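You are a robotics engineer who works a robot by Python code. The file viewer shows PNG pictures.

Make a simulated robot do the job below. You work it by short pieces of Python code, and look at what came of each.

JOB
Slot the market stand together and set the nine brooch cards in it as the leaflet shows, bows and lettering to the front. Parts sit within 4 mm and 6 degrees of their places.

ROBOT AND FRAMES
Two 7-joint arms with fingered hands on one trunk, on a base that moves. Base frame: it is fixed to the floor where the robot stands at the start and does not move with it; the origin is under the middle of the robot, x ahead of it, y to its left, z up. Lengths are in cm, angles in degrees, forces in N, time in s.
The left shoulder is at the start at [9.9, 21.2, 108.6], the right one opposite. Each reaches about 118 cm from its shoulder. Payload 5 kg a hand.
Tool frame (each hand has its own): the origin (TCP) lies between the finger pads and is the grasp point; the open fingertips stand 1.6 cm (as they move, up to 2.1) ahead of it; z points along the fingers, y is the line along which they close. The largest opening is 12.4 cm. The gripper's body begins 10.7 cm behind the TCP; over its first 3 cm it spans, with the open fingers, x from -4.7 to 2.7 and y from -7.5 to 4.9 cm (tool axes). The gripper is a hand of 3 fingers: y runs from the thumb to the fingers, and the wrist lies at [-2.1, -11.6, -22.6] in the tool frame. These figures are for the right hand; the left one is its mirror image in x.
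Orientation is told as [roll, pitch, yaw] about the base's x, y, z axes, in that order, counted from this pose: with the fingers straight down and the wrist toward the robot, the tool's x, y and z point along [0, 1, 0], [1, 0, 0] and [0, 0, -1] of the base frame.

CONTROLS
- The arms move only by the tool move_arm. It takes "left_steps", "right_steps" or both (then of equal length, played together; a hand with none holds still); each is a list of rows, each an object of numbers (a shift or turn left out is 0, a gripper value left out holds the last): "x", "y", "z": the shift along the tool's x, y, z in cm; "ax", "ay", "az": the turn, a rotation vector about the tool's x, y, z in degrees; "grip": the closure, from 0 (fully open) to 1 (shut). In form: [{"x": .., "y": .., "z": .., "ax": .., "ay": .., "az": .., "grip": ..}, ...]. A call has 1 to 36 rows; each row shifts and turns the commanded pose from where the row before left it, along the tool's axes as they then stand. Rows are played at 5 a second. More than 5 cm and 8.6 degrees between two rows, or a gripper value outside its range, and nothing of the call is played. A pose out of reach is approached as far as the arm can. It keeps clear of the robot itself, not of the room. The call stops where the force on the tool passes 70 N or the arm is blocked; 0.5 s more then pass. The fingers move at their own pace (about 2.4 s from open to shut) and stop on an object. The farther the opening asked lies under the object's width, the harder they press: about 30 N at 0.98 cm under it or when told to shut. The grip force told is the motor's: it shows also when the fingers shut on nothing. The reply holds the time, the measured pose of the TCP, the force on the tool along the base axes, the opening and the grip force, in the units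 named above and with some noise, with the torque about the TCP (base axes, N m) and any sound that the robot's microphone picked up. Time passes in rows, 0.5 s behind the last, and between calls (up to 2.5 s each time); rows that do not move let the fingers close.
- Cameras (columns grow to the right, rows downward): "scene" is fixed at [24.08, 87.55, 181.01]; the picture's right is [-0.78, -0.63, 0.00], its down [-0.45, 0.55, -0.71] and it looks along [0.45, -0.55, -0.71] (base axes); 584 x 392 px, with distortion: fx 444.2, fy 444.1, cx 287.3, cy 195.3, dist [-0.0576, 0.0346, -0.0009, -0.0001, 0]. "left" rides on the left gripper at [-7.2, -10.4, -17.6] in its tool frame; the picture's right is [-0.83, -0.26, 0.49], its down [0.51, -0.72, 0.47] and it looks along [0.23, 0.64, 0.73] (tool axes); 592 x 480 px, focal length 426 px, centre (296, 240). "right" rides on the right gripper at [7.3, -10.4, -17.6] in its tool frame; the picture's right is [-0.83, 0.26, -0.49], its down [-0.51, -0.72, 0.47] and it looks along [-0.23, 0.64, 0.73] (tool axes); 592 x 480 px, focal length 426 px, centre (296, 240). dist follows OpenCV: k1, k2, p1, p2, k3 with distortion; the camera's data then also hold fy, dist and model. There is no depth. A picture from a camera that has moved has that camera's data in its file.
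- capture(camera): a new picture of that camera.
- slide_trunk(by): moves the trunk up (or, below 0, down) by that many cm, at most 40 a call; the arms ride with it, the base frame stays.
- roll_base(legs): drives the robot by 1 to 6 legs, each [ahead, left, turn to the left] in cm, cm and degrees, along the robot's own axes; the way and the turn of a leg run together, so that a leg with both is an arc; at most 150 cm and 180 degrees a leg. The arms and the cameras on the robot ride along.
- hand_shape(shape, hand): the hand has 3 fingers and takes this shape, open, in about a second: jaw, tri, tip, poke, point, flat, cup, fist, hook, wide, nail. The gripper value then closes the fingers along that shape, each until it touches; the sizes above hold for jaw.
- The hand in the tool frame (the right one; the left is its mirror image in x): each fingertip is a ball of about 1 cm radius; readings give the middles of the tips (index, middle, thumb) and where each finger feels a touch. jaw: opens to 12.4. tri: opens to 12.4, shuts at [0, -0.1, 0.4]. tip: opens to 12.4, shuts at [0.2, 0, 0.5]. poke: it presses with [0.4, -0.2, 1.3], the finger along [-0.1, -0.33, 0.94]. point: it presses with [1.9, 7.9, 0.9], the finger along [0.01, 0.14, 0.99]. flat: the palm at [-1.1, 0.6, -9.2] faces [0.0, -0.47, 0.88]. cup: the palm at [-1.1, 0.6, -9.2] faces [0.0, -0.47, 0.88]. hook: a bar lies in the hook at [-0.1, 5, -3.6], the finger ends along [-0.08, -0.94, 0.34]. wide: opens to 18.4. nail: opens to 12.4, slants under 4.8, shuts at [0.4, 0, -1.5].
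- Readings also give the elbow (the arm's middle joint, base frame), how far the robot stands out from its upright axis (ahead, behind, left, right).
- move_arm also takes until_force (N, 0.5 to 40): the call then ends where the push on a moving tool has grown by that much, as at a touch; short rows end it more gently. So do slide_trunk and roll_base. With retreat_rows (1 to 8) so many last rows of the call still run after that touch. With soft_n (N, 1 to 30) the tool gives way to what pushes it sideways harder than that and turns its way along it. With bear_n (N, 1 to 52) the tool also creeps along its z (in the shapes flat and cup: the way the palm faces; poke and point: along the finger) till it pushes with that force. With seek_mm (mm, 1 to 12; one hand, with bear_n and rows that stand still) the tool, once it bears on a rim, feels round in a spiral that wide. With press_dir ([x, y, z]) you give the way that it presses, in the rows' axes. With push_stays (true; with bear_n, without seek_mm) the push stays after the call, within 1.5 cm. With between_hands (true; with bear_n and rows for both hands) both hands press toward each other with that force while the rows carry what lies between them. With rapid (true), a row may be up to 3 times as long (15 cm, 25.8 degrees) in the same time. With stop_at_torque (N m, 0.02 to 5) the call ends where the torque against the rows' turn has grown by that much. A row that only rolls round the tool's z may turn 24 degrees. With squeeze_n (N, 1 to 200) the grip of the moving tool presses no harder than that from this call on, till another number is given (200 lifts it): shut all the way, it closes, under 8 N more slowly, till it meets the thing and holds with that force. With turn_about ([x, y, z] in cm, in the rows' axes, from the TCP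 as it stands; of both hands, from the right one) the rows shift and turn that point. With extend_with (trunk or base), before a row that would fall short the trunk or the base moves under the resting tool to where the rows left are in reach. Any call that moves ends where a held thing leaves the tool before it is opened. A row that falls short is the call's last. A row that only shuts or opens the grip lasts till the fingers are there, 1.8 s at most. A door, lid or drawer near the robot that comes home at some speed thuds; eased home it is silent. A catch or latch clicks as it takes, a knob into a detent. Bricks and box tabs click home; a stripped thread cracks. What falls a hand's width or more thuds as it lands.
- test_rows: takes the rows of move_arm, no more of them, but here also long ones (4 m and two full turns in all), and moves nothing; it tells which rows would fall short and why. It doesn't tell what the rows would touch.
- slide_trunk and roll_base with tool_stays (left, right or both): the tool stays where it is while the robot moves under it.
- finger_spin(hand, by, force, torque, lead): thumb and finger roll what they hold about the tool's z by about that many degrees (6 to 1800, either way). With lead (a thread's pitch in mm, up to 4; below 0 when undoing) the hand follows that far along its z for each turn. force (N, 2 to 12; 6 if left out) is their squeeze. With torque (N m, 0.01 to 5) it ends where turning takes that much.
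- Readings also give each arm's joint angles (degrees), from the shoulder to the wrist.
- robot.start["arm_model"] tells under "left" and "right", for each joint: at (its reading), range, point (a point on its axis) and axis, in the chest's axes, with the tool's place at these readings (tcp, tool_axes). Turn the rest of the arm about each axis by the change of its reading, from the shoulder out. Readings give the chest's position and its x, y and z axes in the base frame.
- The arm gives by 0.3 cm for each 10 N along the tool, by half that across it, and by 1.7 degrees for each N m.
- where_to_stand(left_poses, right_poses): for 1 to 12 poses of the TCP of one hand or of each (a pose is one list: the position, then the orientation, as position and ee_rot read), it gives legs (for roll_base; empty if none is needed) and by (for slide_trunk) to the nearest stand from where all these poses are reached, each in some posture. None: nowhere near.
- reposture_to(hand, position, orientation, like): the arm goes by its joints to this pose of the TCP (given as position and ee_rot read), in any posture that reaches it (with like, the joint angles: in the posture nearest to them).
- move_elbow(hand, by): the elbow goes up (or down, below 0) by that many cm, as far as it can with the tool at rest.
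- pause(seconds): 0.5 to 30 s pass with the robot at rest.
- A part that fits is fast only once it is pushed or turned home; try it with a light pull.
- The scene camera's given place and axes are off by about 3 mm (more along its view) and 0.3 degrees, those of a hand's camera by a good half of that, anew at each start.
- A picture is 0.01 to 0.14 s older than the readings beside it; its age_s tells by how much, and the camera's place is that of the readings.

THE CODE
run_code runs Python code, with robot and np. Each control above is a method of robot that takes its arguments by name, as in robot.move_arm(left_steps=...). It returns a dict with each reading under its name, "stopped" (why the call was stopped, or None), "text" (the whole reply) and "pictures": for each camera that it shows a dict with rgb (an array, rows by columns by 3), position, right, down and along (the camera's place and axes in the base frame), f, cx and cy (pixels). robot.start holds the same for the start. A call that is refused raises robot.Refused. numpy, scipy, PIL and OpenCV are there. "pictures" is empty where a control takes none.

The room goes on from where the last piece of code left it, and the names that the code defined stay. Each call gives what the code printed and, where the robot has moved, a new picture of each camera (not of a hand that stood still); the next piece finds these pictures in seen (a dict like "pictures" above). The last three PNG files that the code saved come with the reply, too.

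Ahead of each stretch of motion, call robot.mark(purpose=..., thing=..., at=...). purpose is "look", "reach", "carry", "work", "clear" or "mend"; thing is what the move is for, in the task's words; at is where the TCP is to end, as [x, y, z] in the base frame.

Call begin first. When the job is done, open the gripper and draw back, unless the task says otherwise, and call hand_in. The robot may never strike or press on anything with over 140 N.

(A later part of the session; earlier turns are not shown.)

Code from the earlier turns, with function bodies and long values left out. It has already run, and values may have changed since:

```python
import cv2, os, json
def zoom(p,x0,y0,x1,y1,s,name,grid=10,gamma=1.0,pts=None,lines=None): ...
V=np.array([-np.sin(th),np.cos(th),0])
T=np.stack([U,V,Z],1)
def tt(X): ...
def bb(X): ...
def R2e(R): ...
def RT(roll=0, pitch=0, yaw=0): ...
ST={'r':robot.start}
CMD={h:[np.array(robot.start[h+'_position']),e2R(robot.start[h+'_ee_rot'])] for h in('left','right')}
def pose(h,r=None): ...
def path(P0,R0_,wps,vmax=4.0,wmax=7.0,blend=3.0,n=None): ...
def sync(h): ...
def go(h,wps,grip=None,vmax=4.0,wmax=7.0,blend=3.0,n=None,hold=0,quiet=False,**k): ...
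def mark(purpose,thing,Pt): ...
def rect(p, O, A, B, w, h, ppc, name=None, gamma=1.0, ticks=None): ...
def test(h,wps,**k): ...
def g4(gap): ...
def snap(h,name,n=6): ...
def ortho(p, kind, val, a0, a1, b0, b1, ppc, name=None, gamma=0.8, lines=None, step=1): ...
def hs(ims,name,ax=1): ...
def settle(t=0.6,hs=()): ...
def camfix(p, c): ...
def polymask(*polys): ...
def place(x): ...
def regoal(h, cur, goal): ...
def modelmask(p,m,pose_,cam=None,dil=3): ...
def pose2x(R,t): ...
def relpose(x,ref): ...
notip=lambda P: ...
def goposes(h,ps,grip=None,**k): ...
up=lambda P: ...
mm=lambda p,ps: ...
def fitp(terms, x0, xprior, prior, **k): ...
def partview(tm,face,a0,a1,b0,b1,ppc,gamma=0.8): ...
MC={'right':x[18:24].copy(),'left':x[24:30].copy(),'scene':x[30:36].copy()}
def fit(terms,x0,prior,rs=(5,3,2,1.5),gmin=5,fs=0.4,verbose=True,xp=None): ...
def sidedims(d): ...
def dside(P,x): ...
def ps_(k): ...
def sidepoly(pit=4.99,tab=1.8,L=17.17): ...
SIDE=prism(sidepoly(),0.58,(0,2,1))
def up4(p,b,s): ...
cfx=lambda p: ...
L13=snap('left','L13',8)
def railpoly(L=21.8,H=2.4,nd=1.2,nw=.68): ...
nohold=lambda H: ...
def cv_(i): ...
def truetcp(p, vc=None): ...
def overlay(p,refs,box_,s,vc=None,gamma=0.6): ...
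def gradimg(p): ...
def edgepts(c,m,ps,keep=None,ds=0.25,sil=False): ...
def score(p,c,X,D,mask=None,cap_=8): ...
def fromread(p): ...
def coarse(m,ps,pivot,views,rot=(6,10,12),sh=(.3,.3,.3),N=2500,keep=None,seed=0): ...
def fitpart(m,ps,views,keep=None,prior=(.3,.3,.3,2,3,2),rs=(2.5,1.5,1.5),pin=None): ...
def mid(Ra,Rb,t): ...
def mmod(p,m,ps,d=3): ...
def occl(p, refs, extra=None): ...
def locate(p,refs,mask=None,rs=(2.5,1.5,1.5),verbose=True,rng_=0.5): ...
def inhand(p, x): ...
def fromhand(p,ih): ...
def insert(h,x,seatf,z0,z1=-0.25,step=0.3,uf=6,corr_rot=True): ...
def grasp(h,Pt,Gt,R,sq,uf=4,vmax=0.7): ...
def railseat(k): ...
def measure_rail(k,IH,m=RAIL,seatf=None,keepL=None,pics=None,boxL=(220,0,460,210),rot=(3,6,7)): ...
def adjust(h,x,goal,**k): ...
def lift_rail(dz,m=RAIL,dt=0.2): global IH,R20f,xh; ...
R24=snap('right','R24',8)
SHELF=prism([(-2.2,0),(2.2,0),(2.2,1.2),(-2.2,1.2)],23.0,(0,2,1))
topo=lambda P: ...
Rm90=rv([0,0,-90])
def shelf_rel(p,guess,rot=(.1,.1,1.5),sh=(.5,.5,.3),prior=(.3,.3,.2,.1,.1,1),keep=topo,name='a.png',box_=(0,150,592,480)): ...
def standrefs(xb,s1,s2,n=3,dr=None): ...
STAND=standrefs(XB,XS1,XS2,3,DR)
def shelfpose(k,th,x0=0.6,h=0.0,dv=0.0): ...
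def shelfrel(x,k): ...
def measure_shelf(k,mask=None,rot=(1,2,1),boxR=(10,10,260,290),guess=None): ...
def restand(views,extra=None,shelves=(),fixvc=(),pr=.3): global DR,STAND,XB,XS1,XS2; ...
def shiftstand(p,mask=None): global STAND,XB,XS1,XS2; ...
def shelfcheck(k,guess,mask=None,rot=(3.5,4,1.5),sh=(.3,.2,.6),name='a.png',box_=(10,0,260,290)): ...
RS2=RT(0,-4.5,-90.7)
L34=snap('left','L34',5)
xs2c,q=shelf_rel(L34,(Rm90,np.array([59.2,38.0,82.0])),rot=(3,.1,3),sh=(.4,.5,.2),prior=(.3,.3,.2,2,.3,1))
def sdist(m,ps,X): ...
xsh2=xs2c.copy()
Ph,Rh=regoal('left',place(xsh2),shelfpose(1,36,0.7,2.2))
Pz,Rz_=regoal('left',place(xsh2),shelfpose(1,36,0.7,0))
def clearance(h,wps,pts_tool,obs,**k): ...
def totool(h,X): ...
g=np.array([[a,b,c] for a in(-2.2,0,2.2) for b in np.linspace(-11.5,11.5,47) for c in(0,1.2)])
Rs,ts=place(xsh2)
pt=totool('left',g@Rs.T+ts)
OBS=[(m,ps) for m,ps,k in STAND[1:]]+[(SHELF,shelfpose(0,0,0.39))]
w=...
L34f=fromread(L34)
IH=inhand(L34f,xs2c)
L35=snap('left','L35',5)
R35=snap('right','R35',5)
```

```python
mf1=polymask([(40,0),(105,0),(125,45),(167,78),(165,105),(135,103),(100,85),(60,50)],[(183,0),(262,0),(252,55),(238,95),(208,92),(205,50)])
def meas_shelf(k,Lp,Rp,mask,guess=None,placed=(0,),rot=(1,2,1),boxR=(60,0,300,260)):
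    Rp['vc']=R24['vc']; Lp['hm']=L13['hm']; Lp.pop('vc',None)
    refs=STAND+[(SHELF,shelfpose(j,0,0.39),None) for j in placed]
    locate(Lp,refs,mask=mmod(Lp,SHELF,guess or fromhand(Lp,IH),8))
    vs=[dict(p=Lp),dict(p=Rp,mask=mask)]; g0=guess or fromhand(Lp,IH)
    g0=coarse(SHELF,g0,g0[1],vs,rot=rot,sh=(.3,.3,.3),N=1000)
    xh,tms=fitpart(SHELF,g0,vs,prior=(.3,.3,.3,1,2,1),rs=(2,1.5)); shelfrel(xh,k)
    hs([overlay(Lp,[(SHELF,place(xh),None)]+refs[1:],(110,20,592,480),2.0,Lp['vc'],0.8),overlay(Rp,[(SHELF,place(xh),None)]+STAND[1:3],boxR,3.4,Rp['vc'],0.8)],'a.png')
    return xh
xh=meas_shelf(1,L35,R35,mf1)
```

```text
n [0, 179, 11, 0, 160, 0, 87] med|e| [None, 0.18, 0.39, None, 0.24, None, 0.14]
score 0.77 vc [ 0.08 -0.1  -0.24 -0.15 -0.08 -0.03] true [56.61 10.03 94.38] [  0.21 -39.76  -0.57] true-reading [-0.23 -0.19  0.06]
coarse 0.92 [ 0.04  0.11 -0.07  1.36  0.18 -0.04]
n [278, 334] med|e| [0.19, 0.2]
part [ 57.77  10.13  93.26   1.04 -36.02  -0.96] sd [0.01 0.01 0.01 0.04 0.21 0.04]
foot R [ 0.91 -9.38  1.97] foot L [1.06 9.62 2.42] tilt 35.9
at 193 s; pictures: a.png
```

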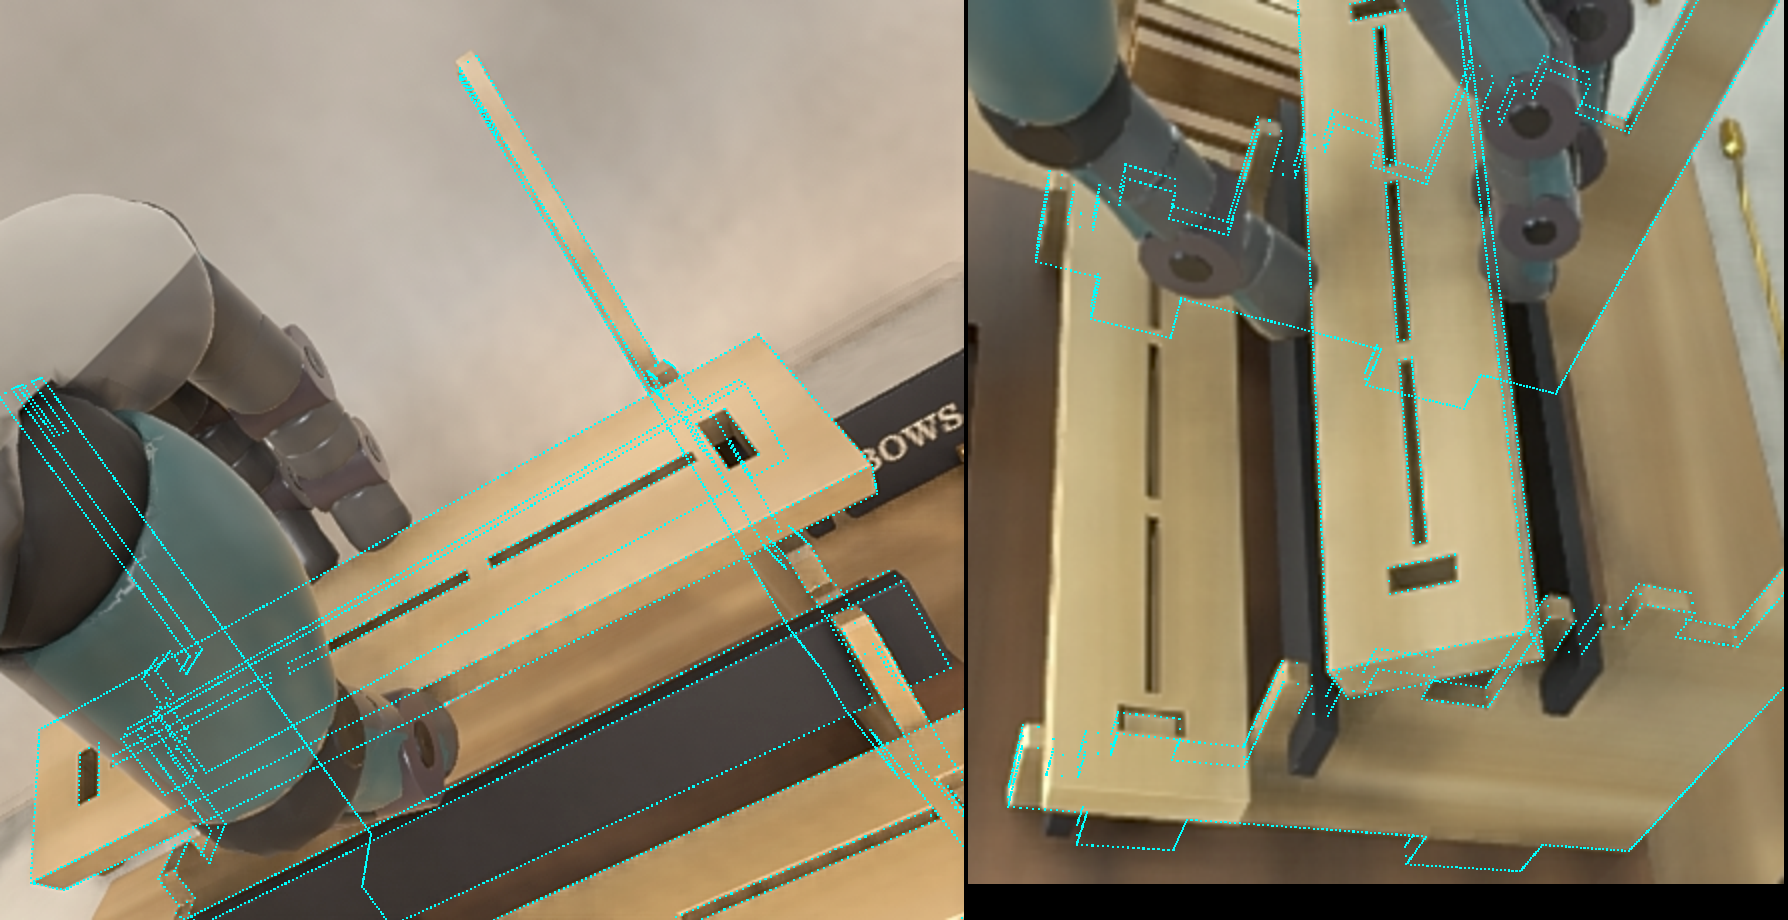

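```python
r=adjust('left',xh,shelfpose(1,36,0.7,0.5,-0.02),until_force=4)
L36=snap('left','L36',5); R36=snap('right','R36',5)
IH=inhand(L35,xh)
mf1=polymask([(40,0),(110,0),(128,55),(165,88),(163,120),(130,117),(95,98),(55,60)],[(178,0),(262,0),(250,65),(232,110),(202,105),(200,55)])
xh=meas_shelf(1,L36,R36,mf1)
```

```text
t 194.5 stopped None
  left T [56.48  9.93 92.56] eT [ -1.6 -40.1   0.9] F [-0.27  0.96  0.2 ] M [0.02 0.01 0.  ] gap 3.77 gf 14.2 q [31.6, 30.2, -58.7, 125.8, -33.3, -58.7, 63.8]
  > left_touch: [[-0.75, 2.23, 0.61], [1.62, 2.24, 0.54], [0.0, -2.24, 0.42]]
  > left joints allow a turn about the tool's z of: [130.0, -140.0]
   err T [-0.08 -0.2  -0.07] [-0.01 -0.14  0.08]
n [7, 201, 0, 0, 58, 29, 159] med|e| [0.25, 0.26, None, None, 0.28, 0.14, 0.13]
score 0.67 vc [ 0.01 -0.12 -0.05 -0.05 -0.01 -0.06] true [56.29  9.97 92.59] [ -1.71 -39.86   1.08] true-reading [-0.21  0.02  0.03]
coarse 0.87 [ 0.04 -0.09  0.   -1.88  0.48  0.69]
n [275, 381] med|e| [0.17, 0.19]
part [ 57.46   9.95  91.45  -2.7  -35.71   0.66] sd [0.01 0.01 0.01 0.04 0.17 0.03]
foot R [ 0.65 -9.64  0.82] foot L [ 0.67  9.34 -0.05] tilt 35.6
at 195 s; pictures: scene, left, a.png
```

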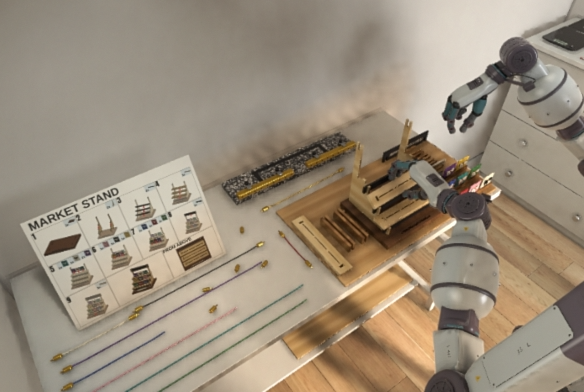

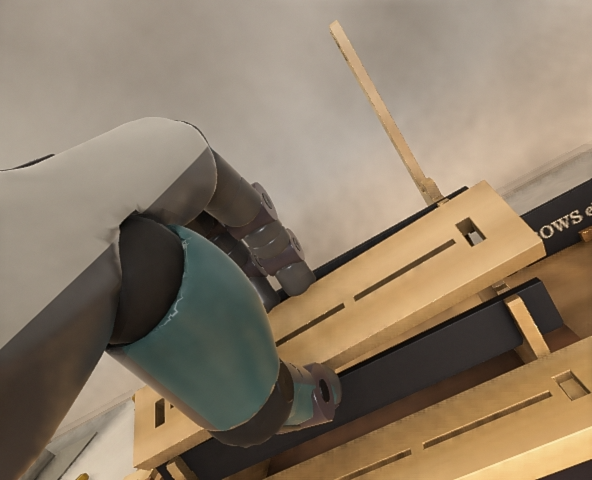

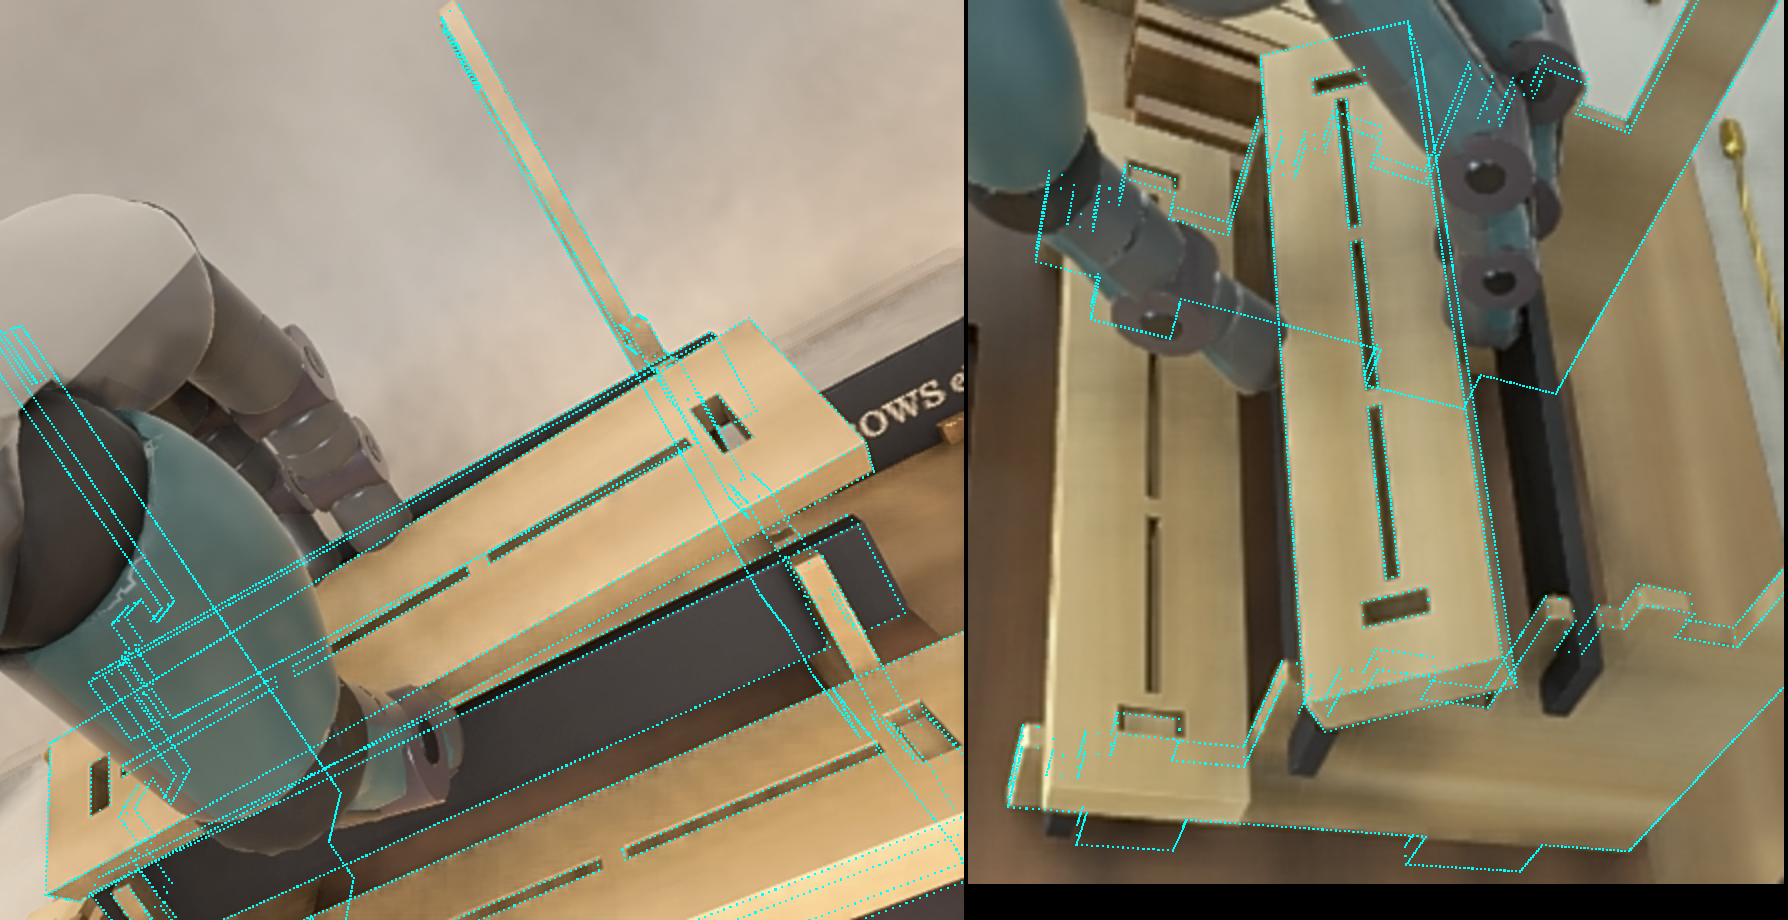

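```python
IH=inhand(L36,xh)
r=adjust('left',xh,shelfpose(1,36,0.72,-0.03,-0.02),until_force=4)
L37=snap('left','L37',5); R37=snap('right','R37',5)
mf1=polymask([(40,0),(110,0),(128,55),(165,88),(163,124),(130,121),(95,102),(55,60)],[(178,0),(262,0),(250,65),(232,114),(202,109),(200,55)])
xh=meas_shelf(1,L37,R37,mf1,rot=(3,2,1.5))
```

```text
t 196.0 stopped None
  left T [56.75 10.04 92.25] eT [  1.7 -40.4  -1.3] F [-0.45 -0.23 -0.8 ] M [-0.02 -0.04 -0.04] gap 3.81 gf 13.9 q [31.9, 29.9, -59.4, 125.3, -34.4, -59.3, 62.2]
  > left_touch: [[-0.8, 2.15, 0.73], [1.65, 2.2, 0.58], [0.02, -2.2, 0.39]]
  > left joints allow a turn about the tool's z of: [130.0, -140.0]
   err T [0.21 0.07 0.1 ] [-0.09  0.06 -0.16]
n [8, 206, 0, 0, 54, 43, 163] med|e| [0.22, 0.29, None, None, 0.38, 0.1, 0.12]
score 0.66 vc [-0.02 -0.13 -0.07 -0.1  -0.01 -0.08] true [56.44 10.02 92.28] [  1.51 -40.14  -0.97] true-reading [-0.3  -0.02  0.04]
coarse 0.95 [-0.06  0.03 -0.01  0.26  1.26 -0.94]
n [276, 358] med|e| [0.18, 0.19]
part [ 57.6   10.1   91.15  -0.17 -35.46  -1.03] sd [0.01 0.01 0.01 0.04 0.18 0.04]
foot R [ 0.65 -9.42  0.05] foot L [0.95 9.58 0.14] tilt 35.4
at 197 s; pictures: scene, left, a.png
```

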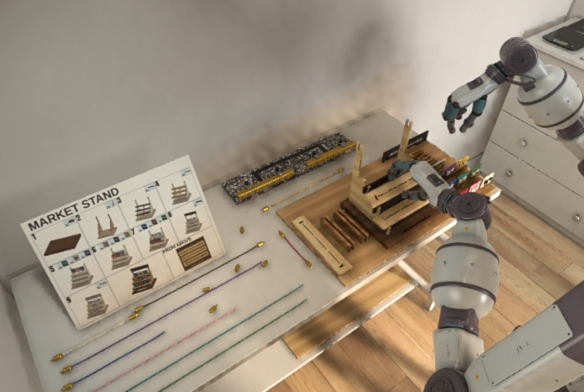

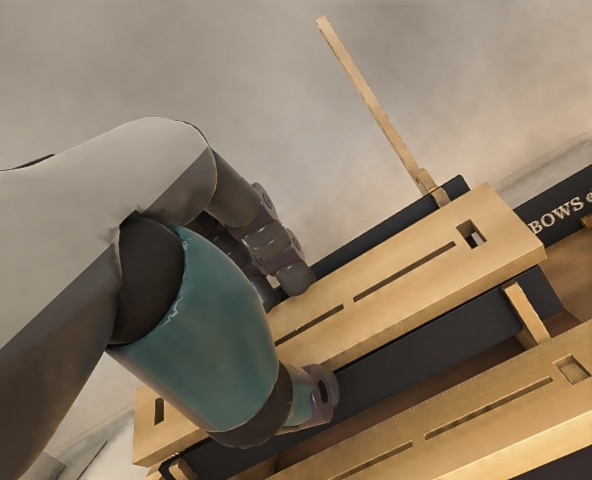

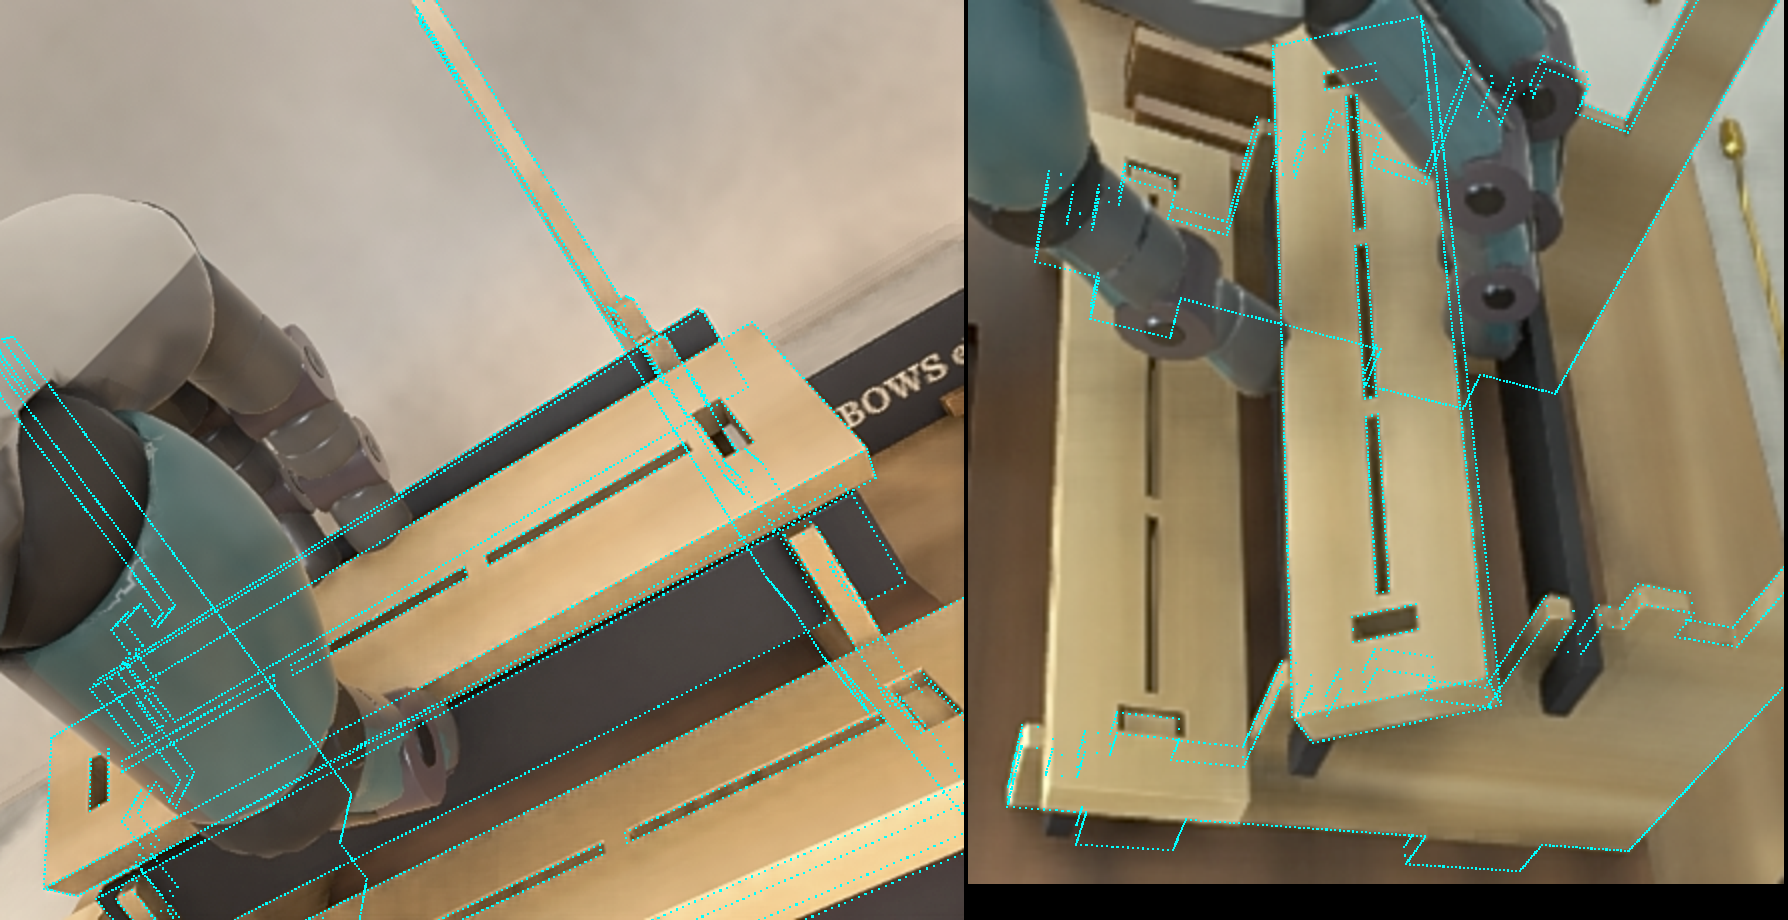

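```python
IH=inhand(L37,xh)
# correct relative to the standing command (keeps the arm's present lag)
P,R=pose('left'); P1,R1_=regoal('left',place(xh),shelfpose(1,35.4,0.70,-0.03,0.0))
Pc,Rc=CMD['left']
r=go('left',[(Pc+(P1-P),R1_@R.T@Rc)],vmax=0.4,wmax=1.0,until_force=4); settle(0.5)
L38=snap('left','L38',5); R38=snap('right','R38',5)
xh=meas_shelf(1,L38,R38,mf1,rot=(2,2,1.5))
```

```text
t 197.2 stopped None
  left T [56.63 10.01 92.03] eT [  1.6 -40.3  -0.4] F [-0.65 -0.28 -1.2 ] M [-0.01 -0.   -0.02] gap 3.81 gf 14.2 q [31.5, 29.5, -59.3, 125.2, -35.1, -60.0, 62.4]
  > left_touch: [[-0.8, 2.19, 0.61], [1.55, 2.13, 0.63], [-0.08, -2.26, 0.39]]
  > left joints allow a turn about the tool's z of: [310.0, -140.0]
   err T [0.18 0.09 0.  ] [ 0.09  0.17 -0.22]
n [8, 209, 0, 0, 58, 40, 181] med|e| [0.27, 0.37, None, None, 0.37, 0.05, 0.15]
score 0.73 vc [ 0.06 -0.1  -0.16 -0.11  0.06 -0.08] true [56.34 10.03 92.15] [  1.51 -40.03  -0.22] true-reading [-0.29  0.01  0.12]
coarse 0.94 [-0.    0.01 -0.   -0.14 -0.01 -0.04]
n [275, 373] med|e| [0.17, 0.2]
part [ 57.51  10.11  91.02  -0.04 -35.46  -0.35] sd [0.01 0.01 0.01 0.04 0.18 0.04]
foot R [ 0.67 -9.43 -0.06] foot L [ 0.74  9.57 -0.  ] tilt 35.4
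at 198 s; pictures: scene, a.png
```

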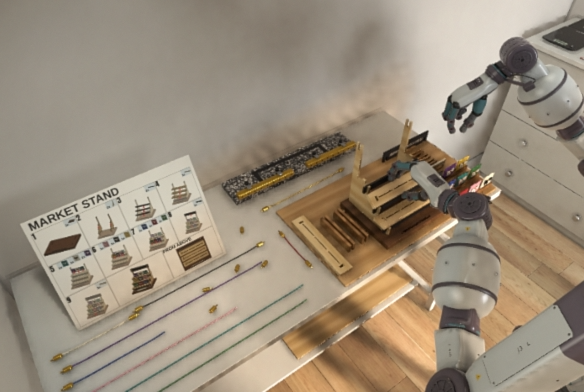

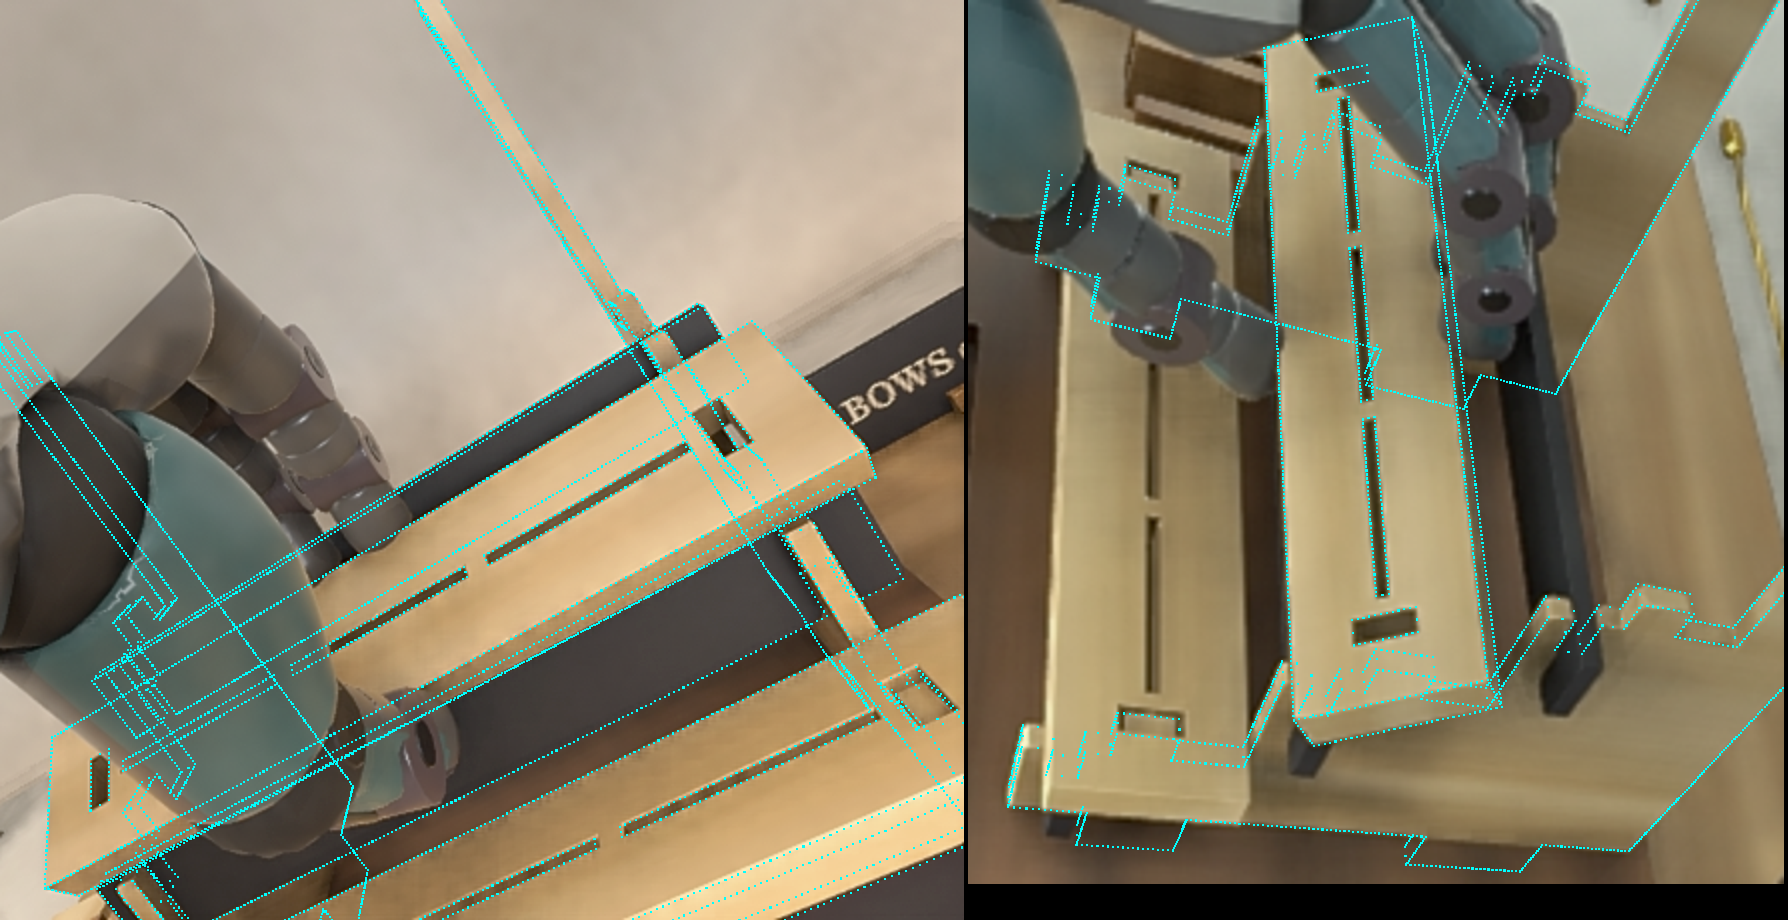

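```python
c=camfix(L38,MC['left']+L38['vc'])
R_,t_=place(xh)
# rectify onto the plane of the held shelf's top, and of the bottom shelf's top, and the side's front face
Rb,tb=shelfpose(0,0,0.39)
im1=ortho(c,'z',tb[2]+1.2,-2.5,4.5,50.5,55.5,90,step=0.5)
O=bb(t_+R_@np.array([2.5,-5.5,1.2])); im2=rect(c,O,T@(-R_[:,1]),T@(-R_[:,0]),7,5,90,gamma=.8)
im3=ortho(c,'u',55.02,-2.5,4.5,86.5,90.5,90,step=0.5)
print(t_+R_@np.array([2.5,-5.5,1.2]))
hs([im1,im2,im3],'a.png',ax=0)
zoom(L38,400,170,592,400,5,'b.png')
```

```text
[58.82  4.6  93.44]
at 198 s; pictures: a.png, b.png
```

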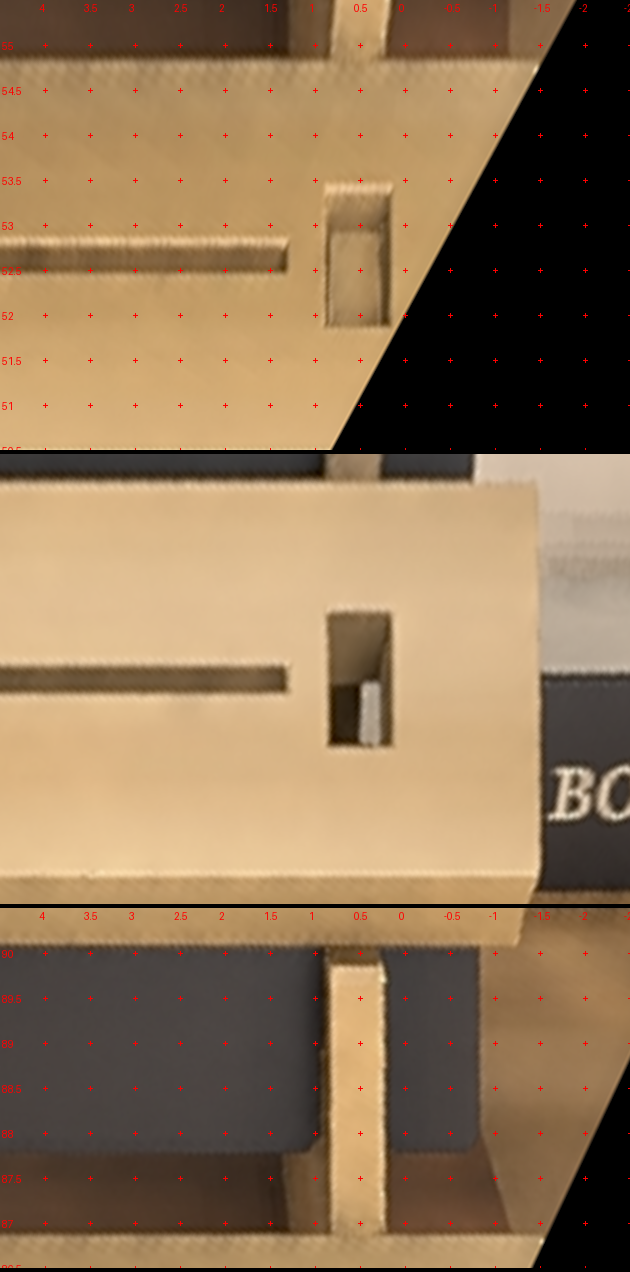

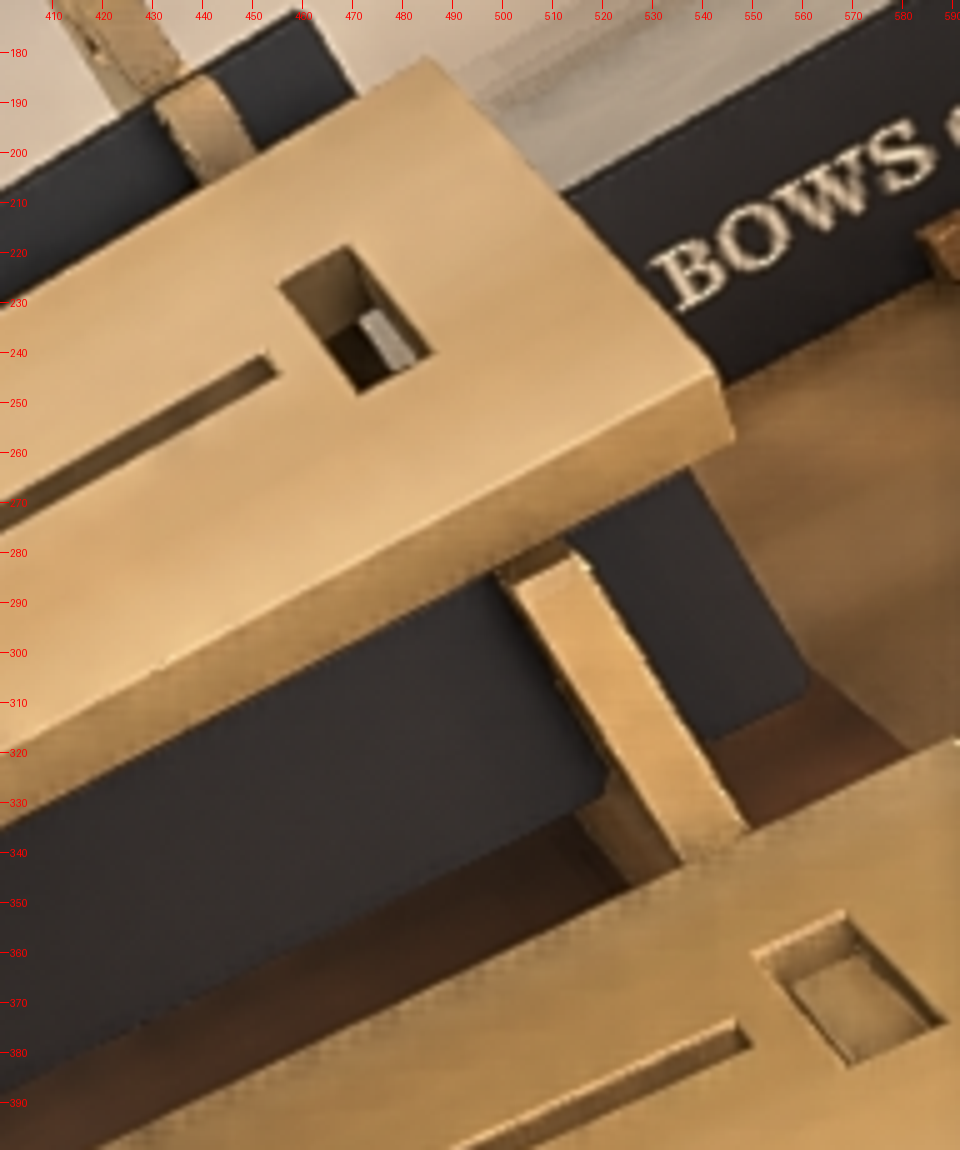

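```python
Pc,Rc=CMD['left']; Pn=Pc-0.11*V
ps=[(Pc-0.06*V,Rc),(Pn,Rc),(Pn,Rc),(Pn,Rc)]
r=goposes('left',ps)
mark('clear','middle shelf',tt(Pn))
r=robot.move_arm(left_steps=[{'grip':g4(4.85)}]); r=settle(0.6,('left',)); print(r['left_fingertips'])
L39=snap('left','L39',5)
xs2s,f=shelfcheck(1,shelfpose(1,0,0.39,0.3),mask=mf1,box_=(60,0,300,260))
```

```text
t 198.6 stopped None
  left T [56.6   9.96 92.03] eT [  1.6 -40.3  -0.3] F [ 1.17 -0.09  0.8 ] M [-0.08  0.03  0.03] gap 3.83 gf 14.2 q [31.4, 29.4, -59.3, 125.2, -35.3, -60.0, 62.4]
  > left_touch: [[-0.95, 2.13, 0.57], [1.54, 2.25, 0.57], [-0.02, -2.19, 0.43]]
  > left joints allow a turn about the tool's z of: [310.0, -140.0]
t 200.4 stopped None
  left T [56.54  9.95 92.08] eT [  1.6 -40.3  -0.4] F [-0.89 -0.15  0.1 ] M [ 0.01  0.   -0.01] gap 4.72 gf 0.1 q [31.4, 29.4, -59.3, 125.2, -35.2, -60.0, 62.3]
[[-0.83, 3.4, 0.47], [1.49, 3.37, 0.51], [-0.07, -3.53, 0.35]]
coarse 0.9 [ 0.07  0.01 -0.24 -0.16 -4.95 -0.28]
n [390] med|e| [0.2]
part [57.77 10.3  89.52  0.29  0.14 -0.12] sd [0.03 0.07 0.07 0.19 0.58 0.08]
foot R [ 0.55 -9.25 -0.31] foot L [ 0.55  9.75 -0.18] tilt -0.2
at 200 s; pictures: scene, left, a.png
```

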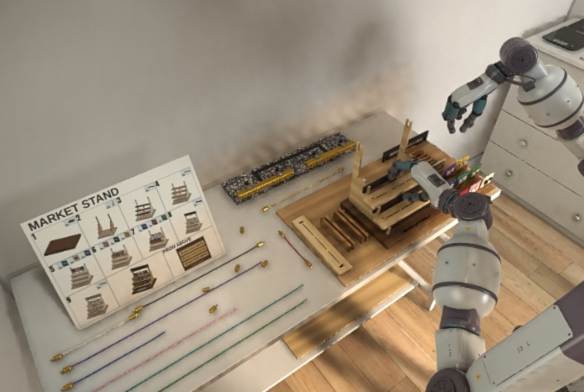

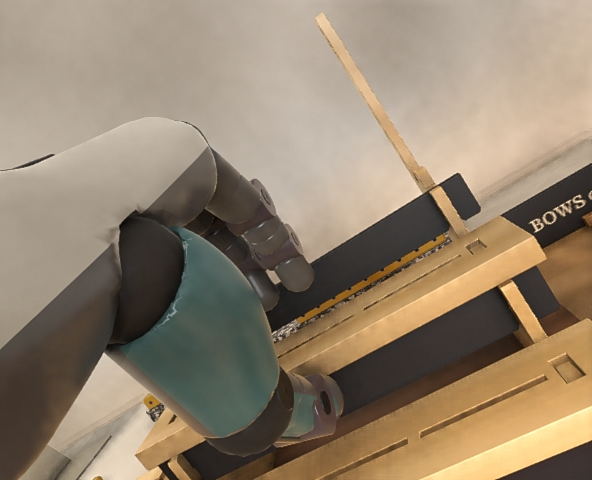

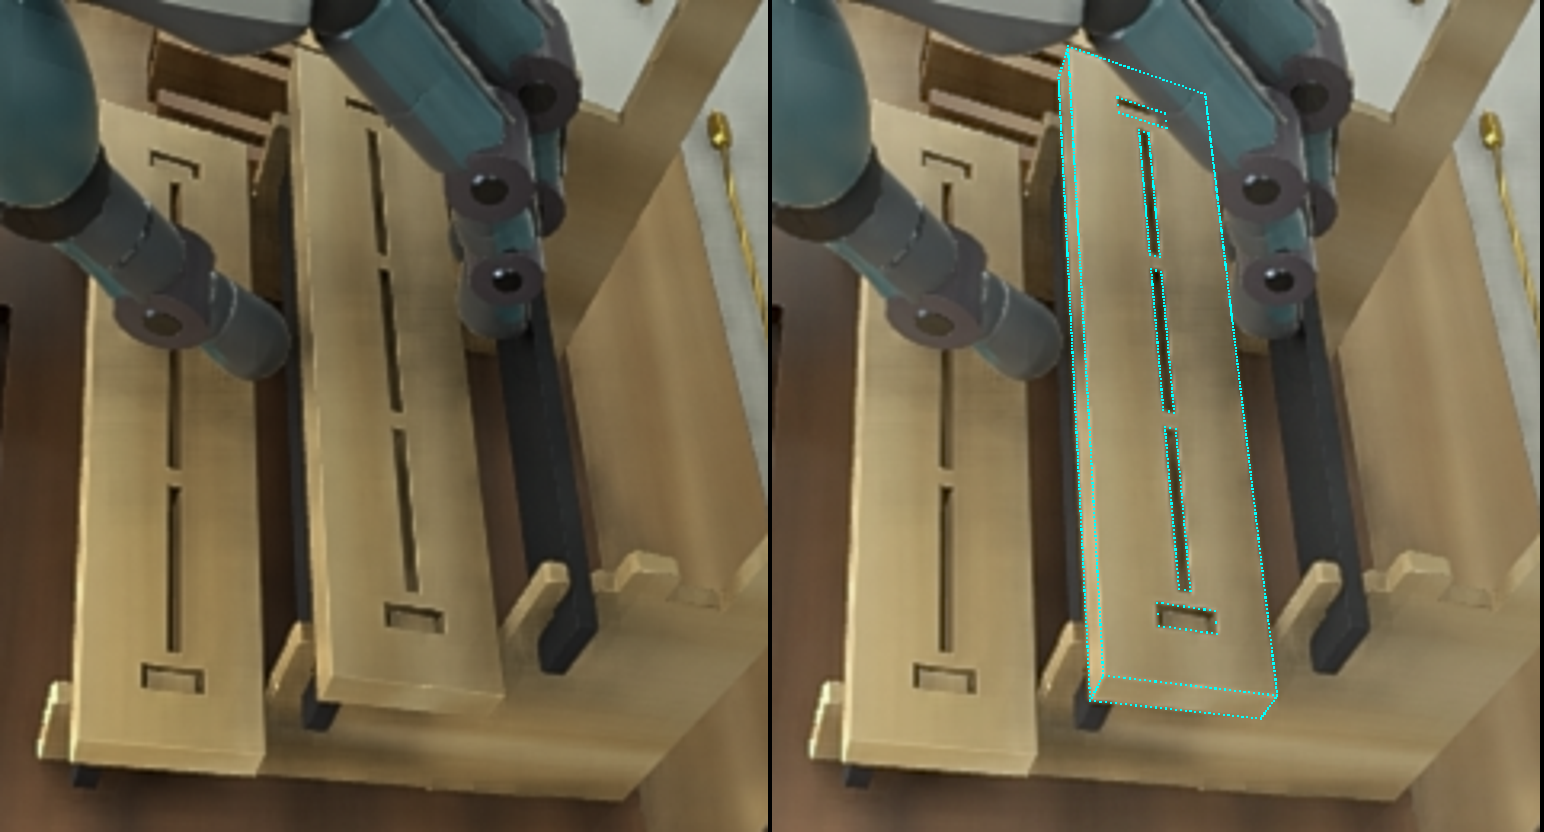

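```python
sync('left'); P0,R0_=CMD['left']
mark('reach','top shelf',[59.1,38.0,85.6])
w=[(P0-R0_[:,2]*3.2,R0_),(bb([52.5,21,96]),RT(0,-26,-18)),(bb([55,35,92.5]),RT(0,-8,-70)),(bb([59.0,38.0,87.2]),RS2),(bb([59.0,38.0,85.4]),RS2)]
n=len(path(*CMD['left'],w,3.5,7,4.0))
gr=[g4(4.85)]*5+[g4(5.3)]*(n-5)
r=go('left',w,grip=gr,vmax=3.5,blend=4.0)
settle(0.5,('left',))
L40=snap('left','L40',6)
xs3,q=shelf_rel(L40,(Rm90,np.array([59.1,37.3,80.8])),rot=(.1,.1,4),sh=(.5,.9,.3))
```

```text
t 204.5 stopped None
  left T [58.78 38.08 85.28] eT [  0.   -4.9 -90.6] F [-0.22 -0.69 -0.1 ] M [ 0.03 -0.01 -0.04] gap 5.09 gf 0.1 q [78.3, 46.9, -80.8, 79.8, 116.9, -68.4, -86.6]
  > left joints allow a turn about the tool's z of: [110.0, -220.0]
   err T [-0.22  0.08 -0.12] [-0.4  0.   0.1]
t 205.0 stopped None
  left T [58.77 38.08 85.29] eT [  0.   -4.8 -90.5] F [1.57 0.33 0.1 ] M [ 0.02 -0.02  0.  ] gap 5.09 gf 0.0 q [78.3, 46.9, -80.8, 79.9, 116.8, -68.3, -86.4]
coarse 0.9 [ 0.11 -0.41 -0.14 -0.02 -0.07 -0.9 ]
n [199] med|e| [0.07]
part [ 59.22  36.9   80.67   0.03  -0.09 -90.9 ] sd [0.01 0.01 0.02 0.09 0.1  0.07]
rel TCP [ 0.46 -1.18 -4.62]
at 205 s; pictures: scene, left, a.png
```

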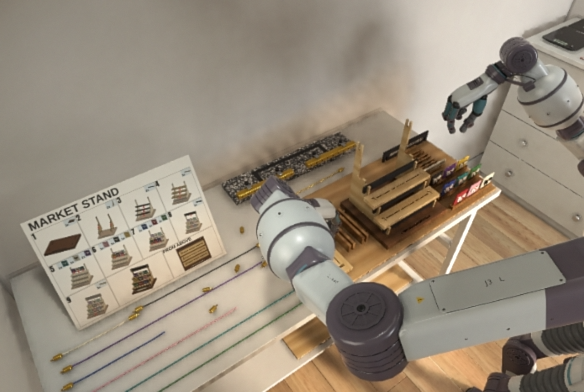

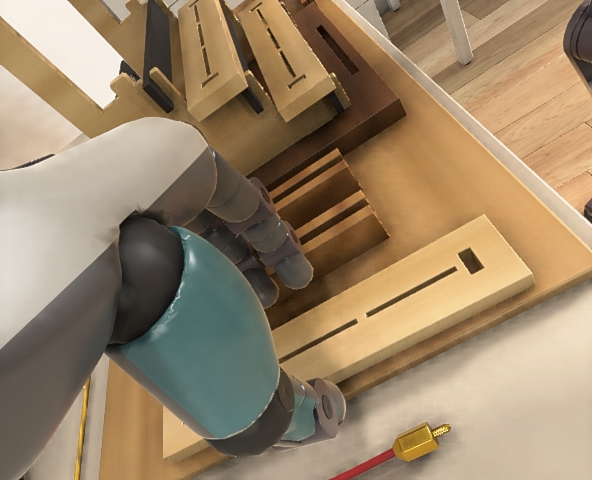

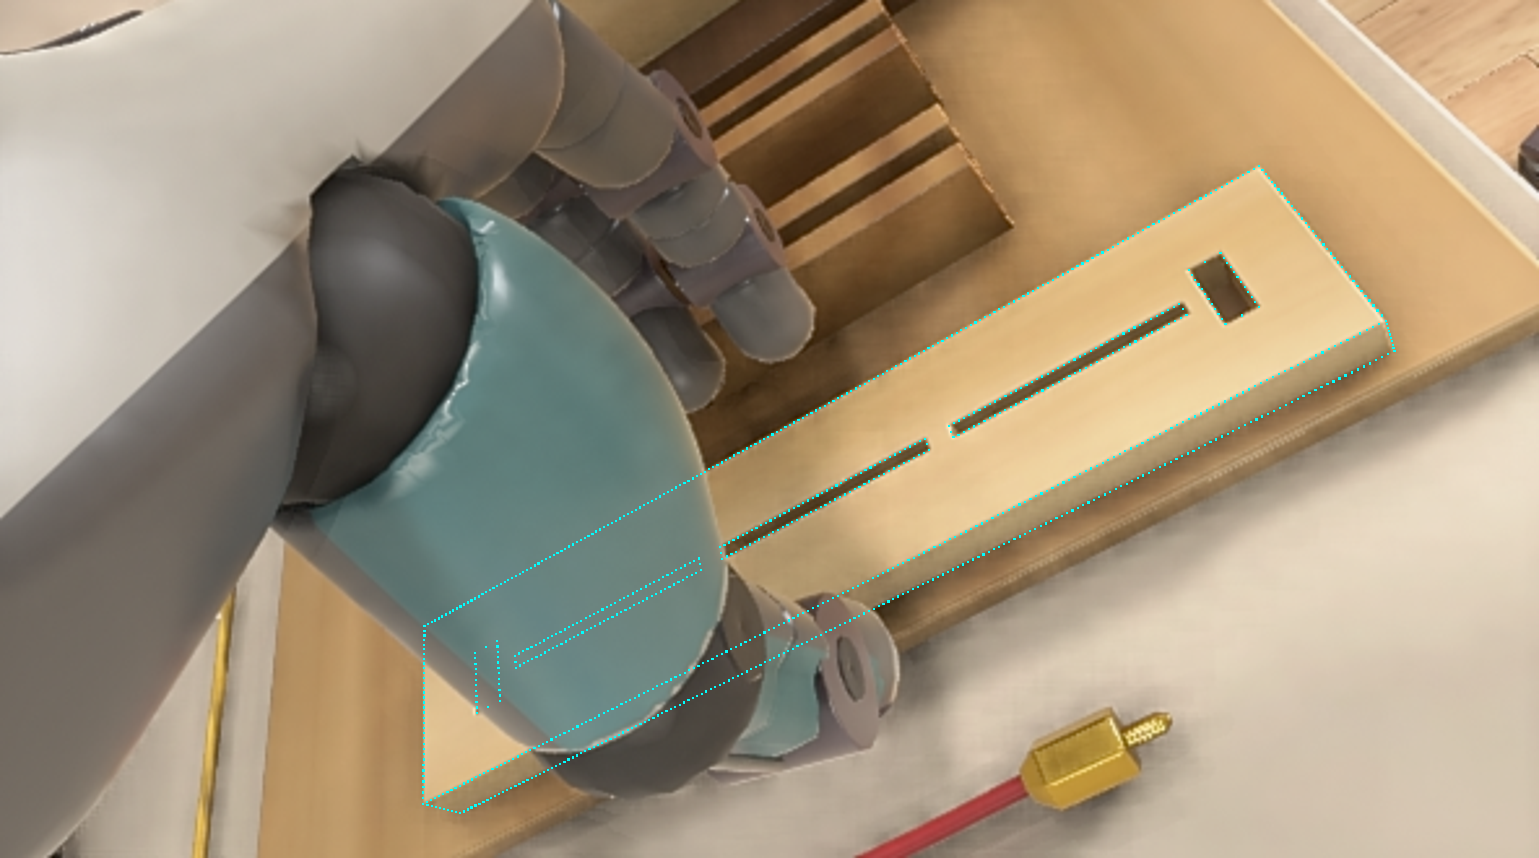

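```python
RS3=RT(0,-3.8,-90.9)
e=np.array([-0.1,0.03,0.0])
mark('reach','top shelf',[59.35,38.2,82.3])
w=[(bb(np.array([59.35,37.55,83.6])-e),RS3),(bb(np.array([59.35,37.55,83.05])-e),RS3),(bb(np.array([59.35,38.45,83.0])-e),RS3)]
r=go('left',w,grip=g4(4.85),vmax=0.45,blend=0.25,until_force=4)
if not r['stopped']:
    P,R=pose('left'); Pc=CMD['left'][0]
    r=go('left',[(Pc+(bb([59.35,38.25,82.3])-P),RS3)],vmax=0.3,until_force=4)
settle(0.5,('left',)); print(ST['r']['left_fingertips'])
L41=snap('left','L41',5)
xs3b,q=shelf_rel(L41,(Rm90,np.array([59.2,37.7,80.7])),rot=(.1,.1,4),sh=(.4,.8,.3))
```

```text
t 207.0 stopped stopped in row 7 (left hand): the force on the tool changed by as much as was asked; the commanded pose now lies on the row's line, as far along as the tool got
  left T [59.32 37.6  83.55] eT [  0.   -4.2 -90.5] F [0.13 0.66 0.6 ] M [-0.02 -0.02 -0.02] gap 4.89 gf 0.0 q [78.1, 45.6, -82.3, 78.4, 116.6, -66.9, -87.4]
  > left_touch: [-, [1.58, 5.34, 0.33], -]
  > left joints allow a turn about the tool's z of: [110.0, -220.0]
  > stopped in row 7 (left hand): the force on the tool changed by as much as was asked; the commanded pose now lies on the row's line, as far along as the tool got
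t 207.6 stopped None
  left T [59.32 37.59 83.56] eT [  0.   -4.2 -90.5] F [0.3 0.4 0.3] M [-0.09  0.    0.02] gap 4.89 gf 0.1 q [78.1, 45.6, -82.3, 78.4, 116.6, -66.9, -87.3]
  > left_touch: [-, [1.67, 5.21, 0.31], -]
[[-0.78, 3.42, 0.43], [1.59, 3.37, 0.46], [0.02, -3.54, 0.44]]
coarse 0.92 [ 0.08 -0.8   0.04  0.08 -0.03 -0.77]
n [203] med|e| [0.09]
part [ 59.3   36.89  80.69   0.02   0.04 -90.83] sd [0.01 0.01 0.02 0.08 0.1  0.06]
rel TCP [-0.02 -0.7  -2.87]
at 208 s; pictures: scene, left, a.png
```

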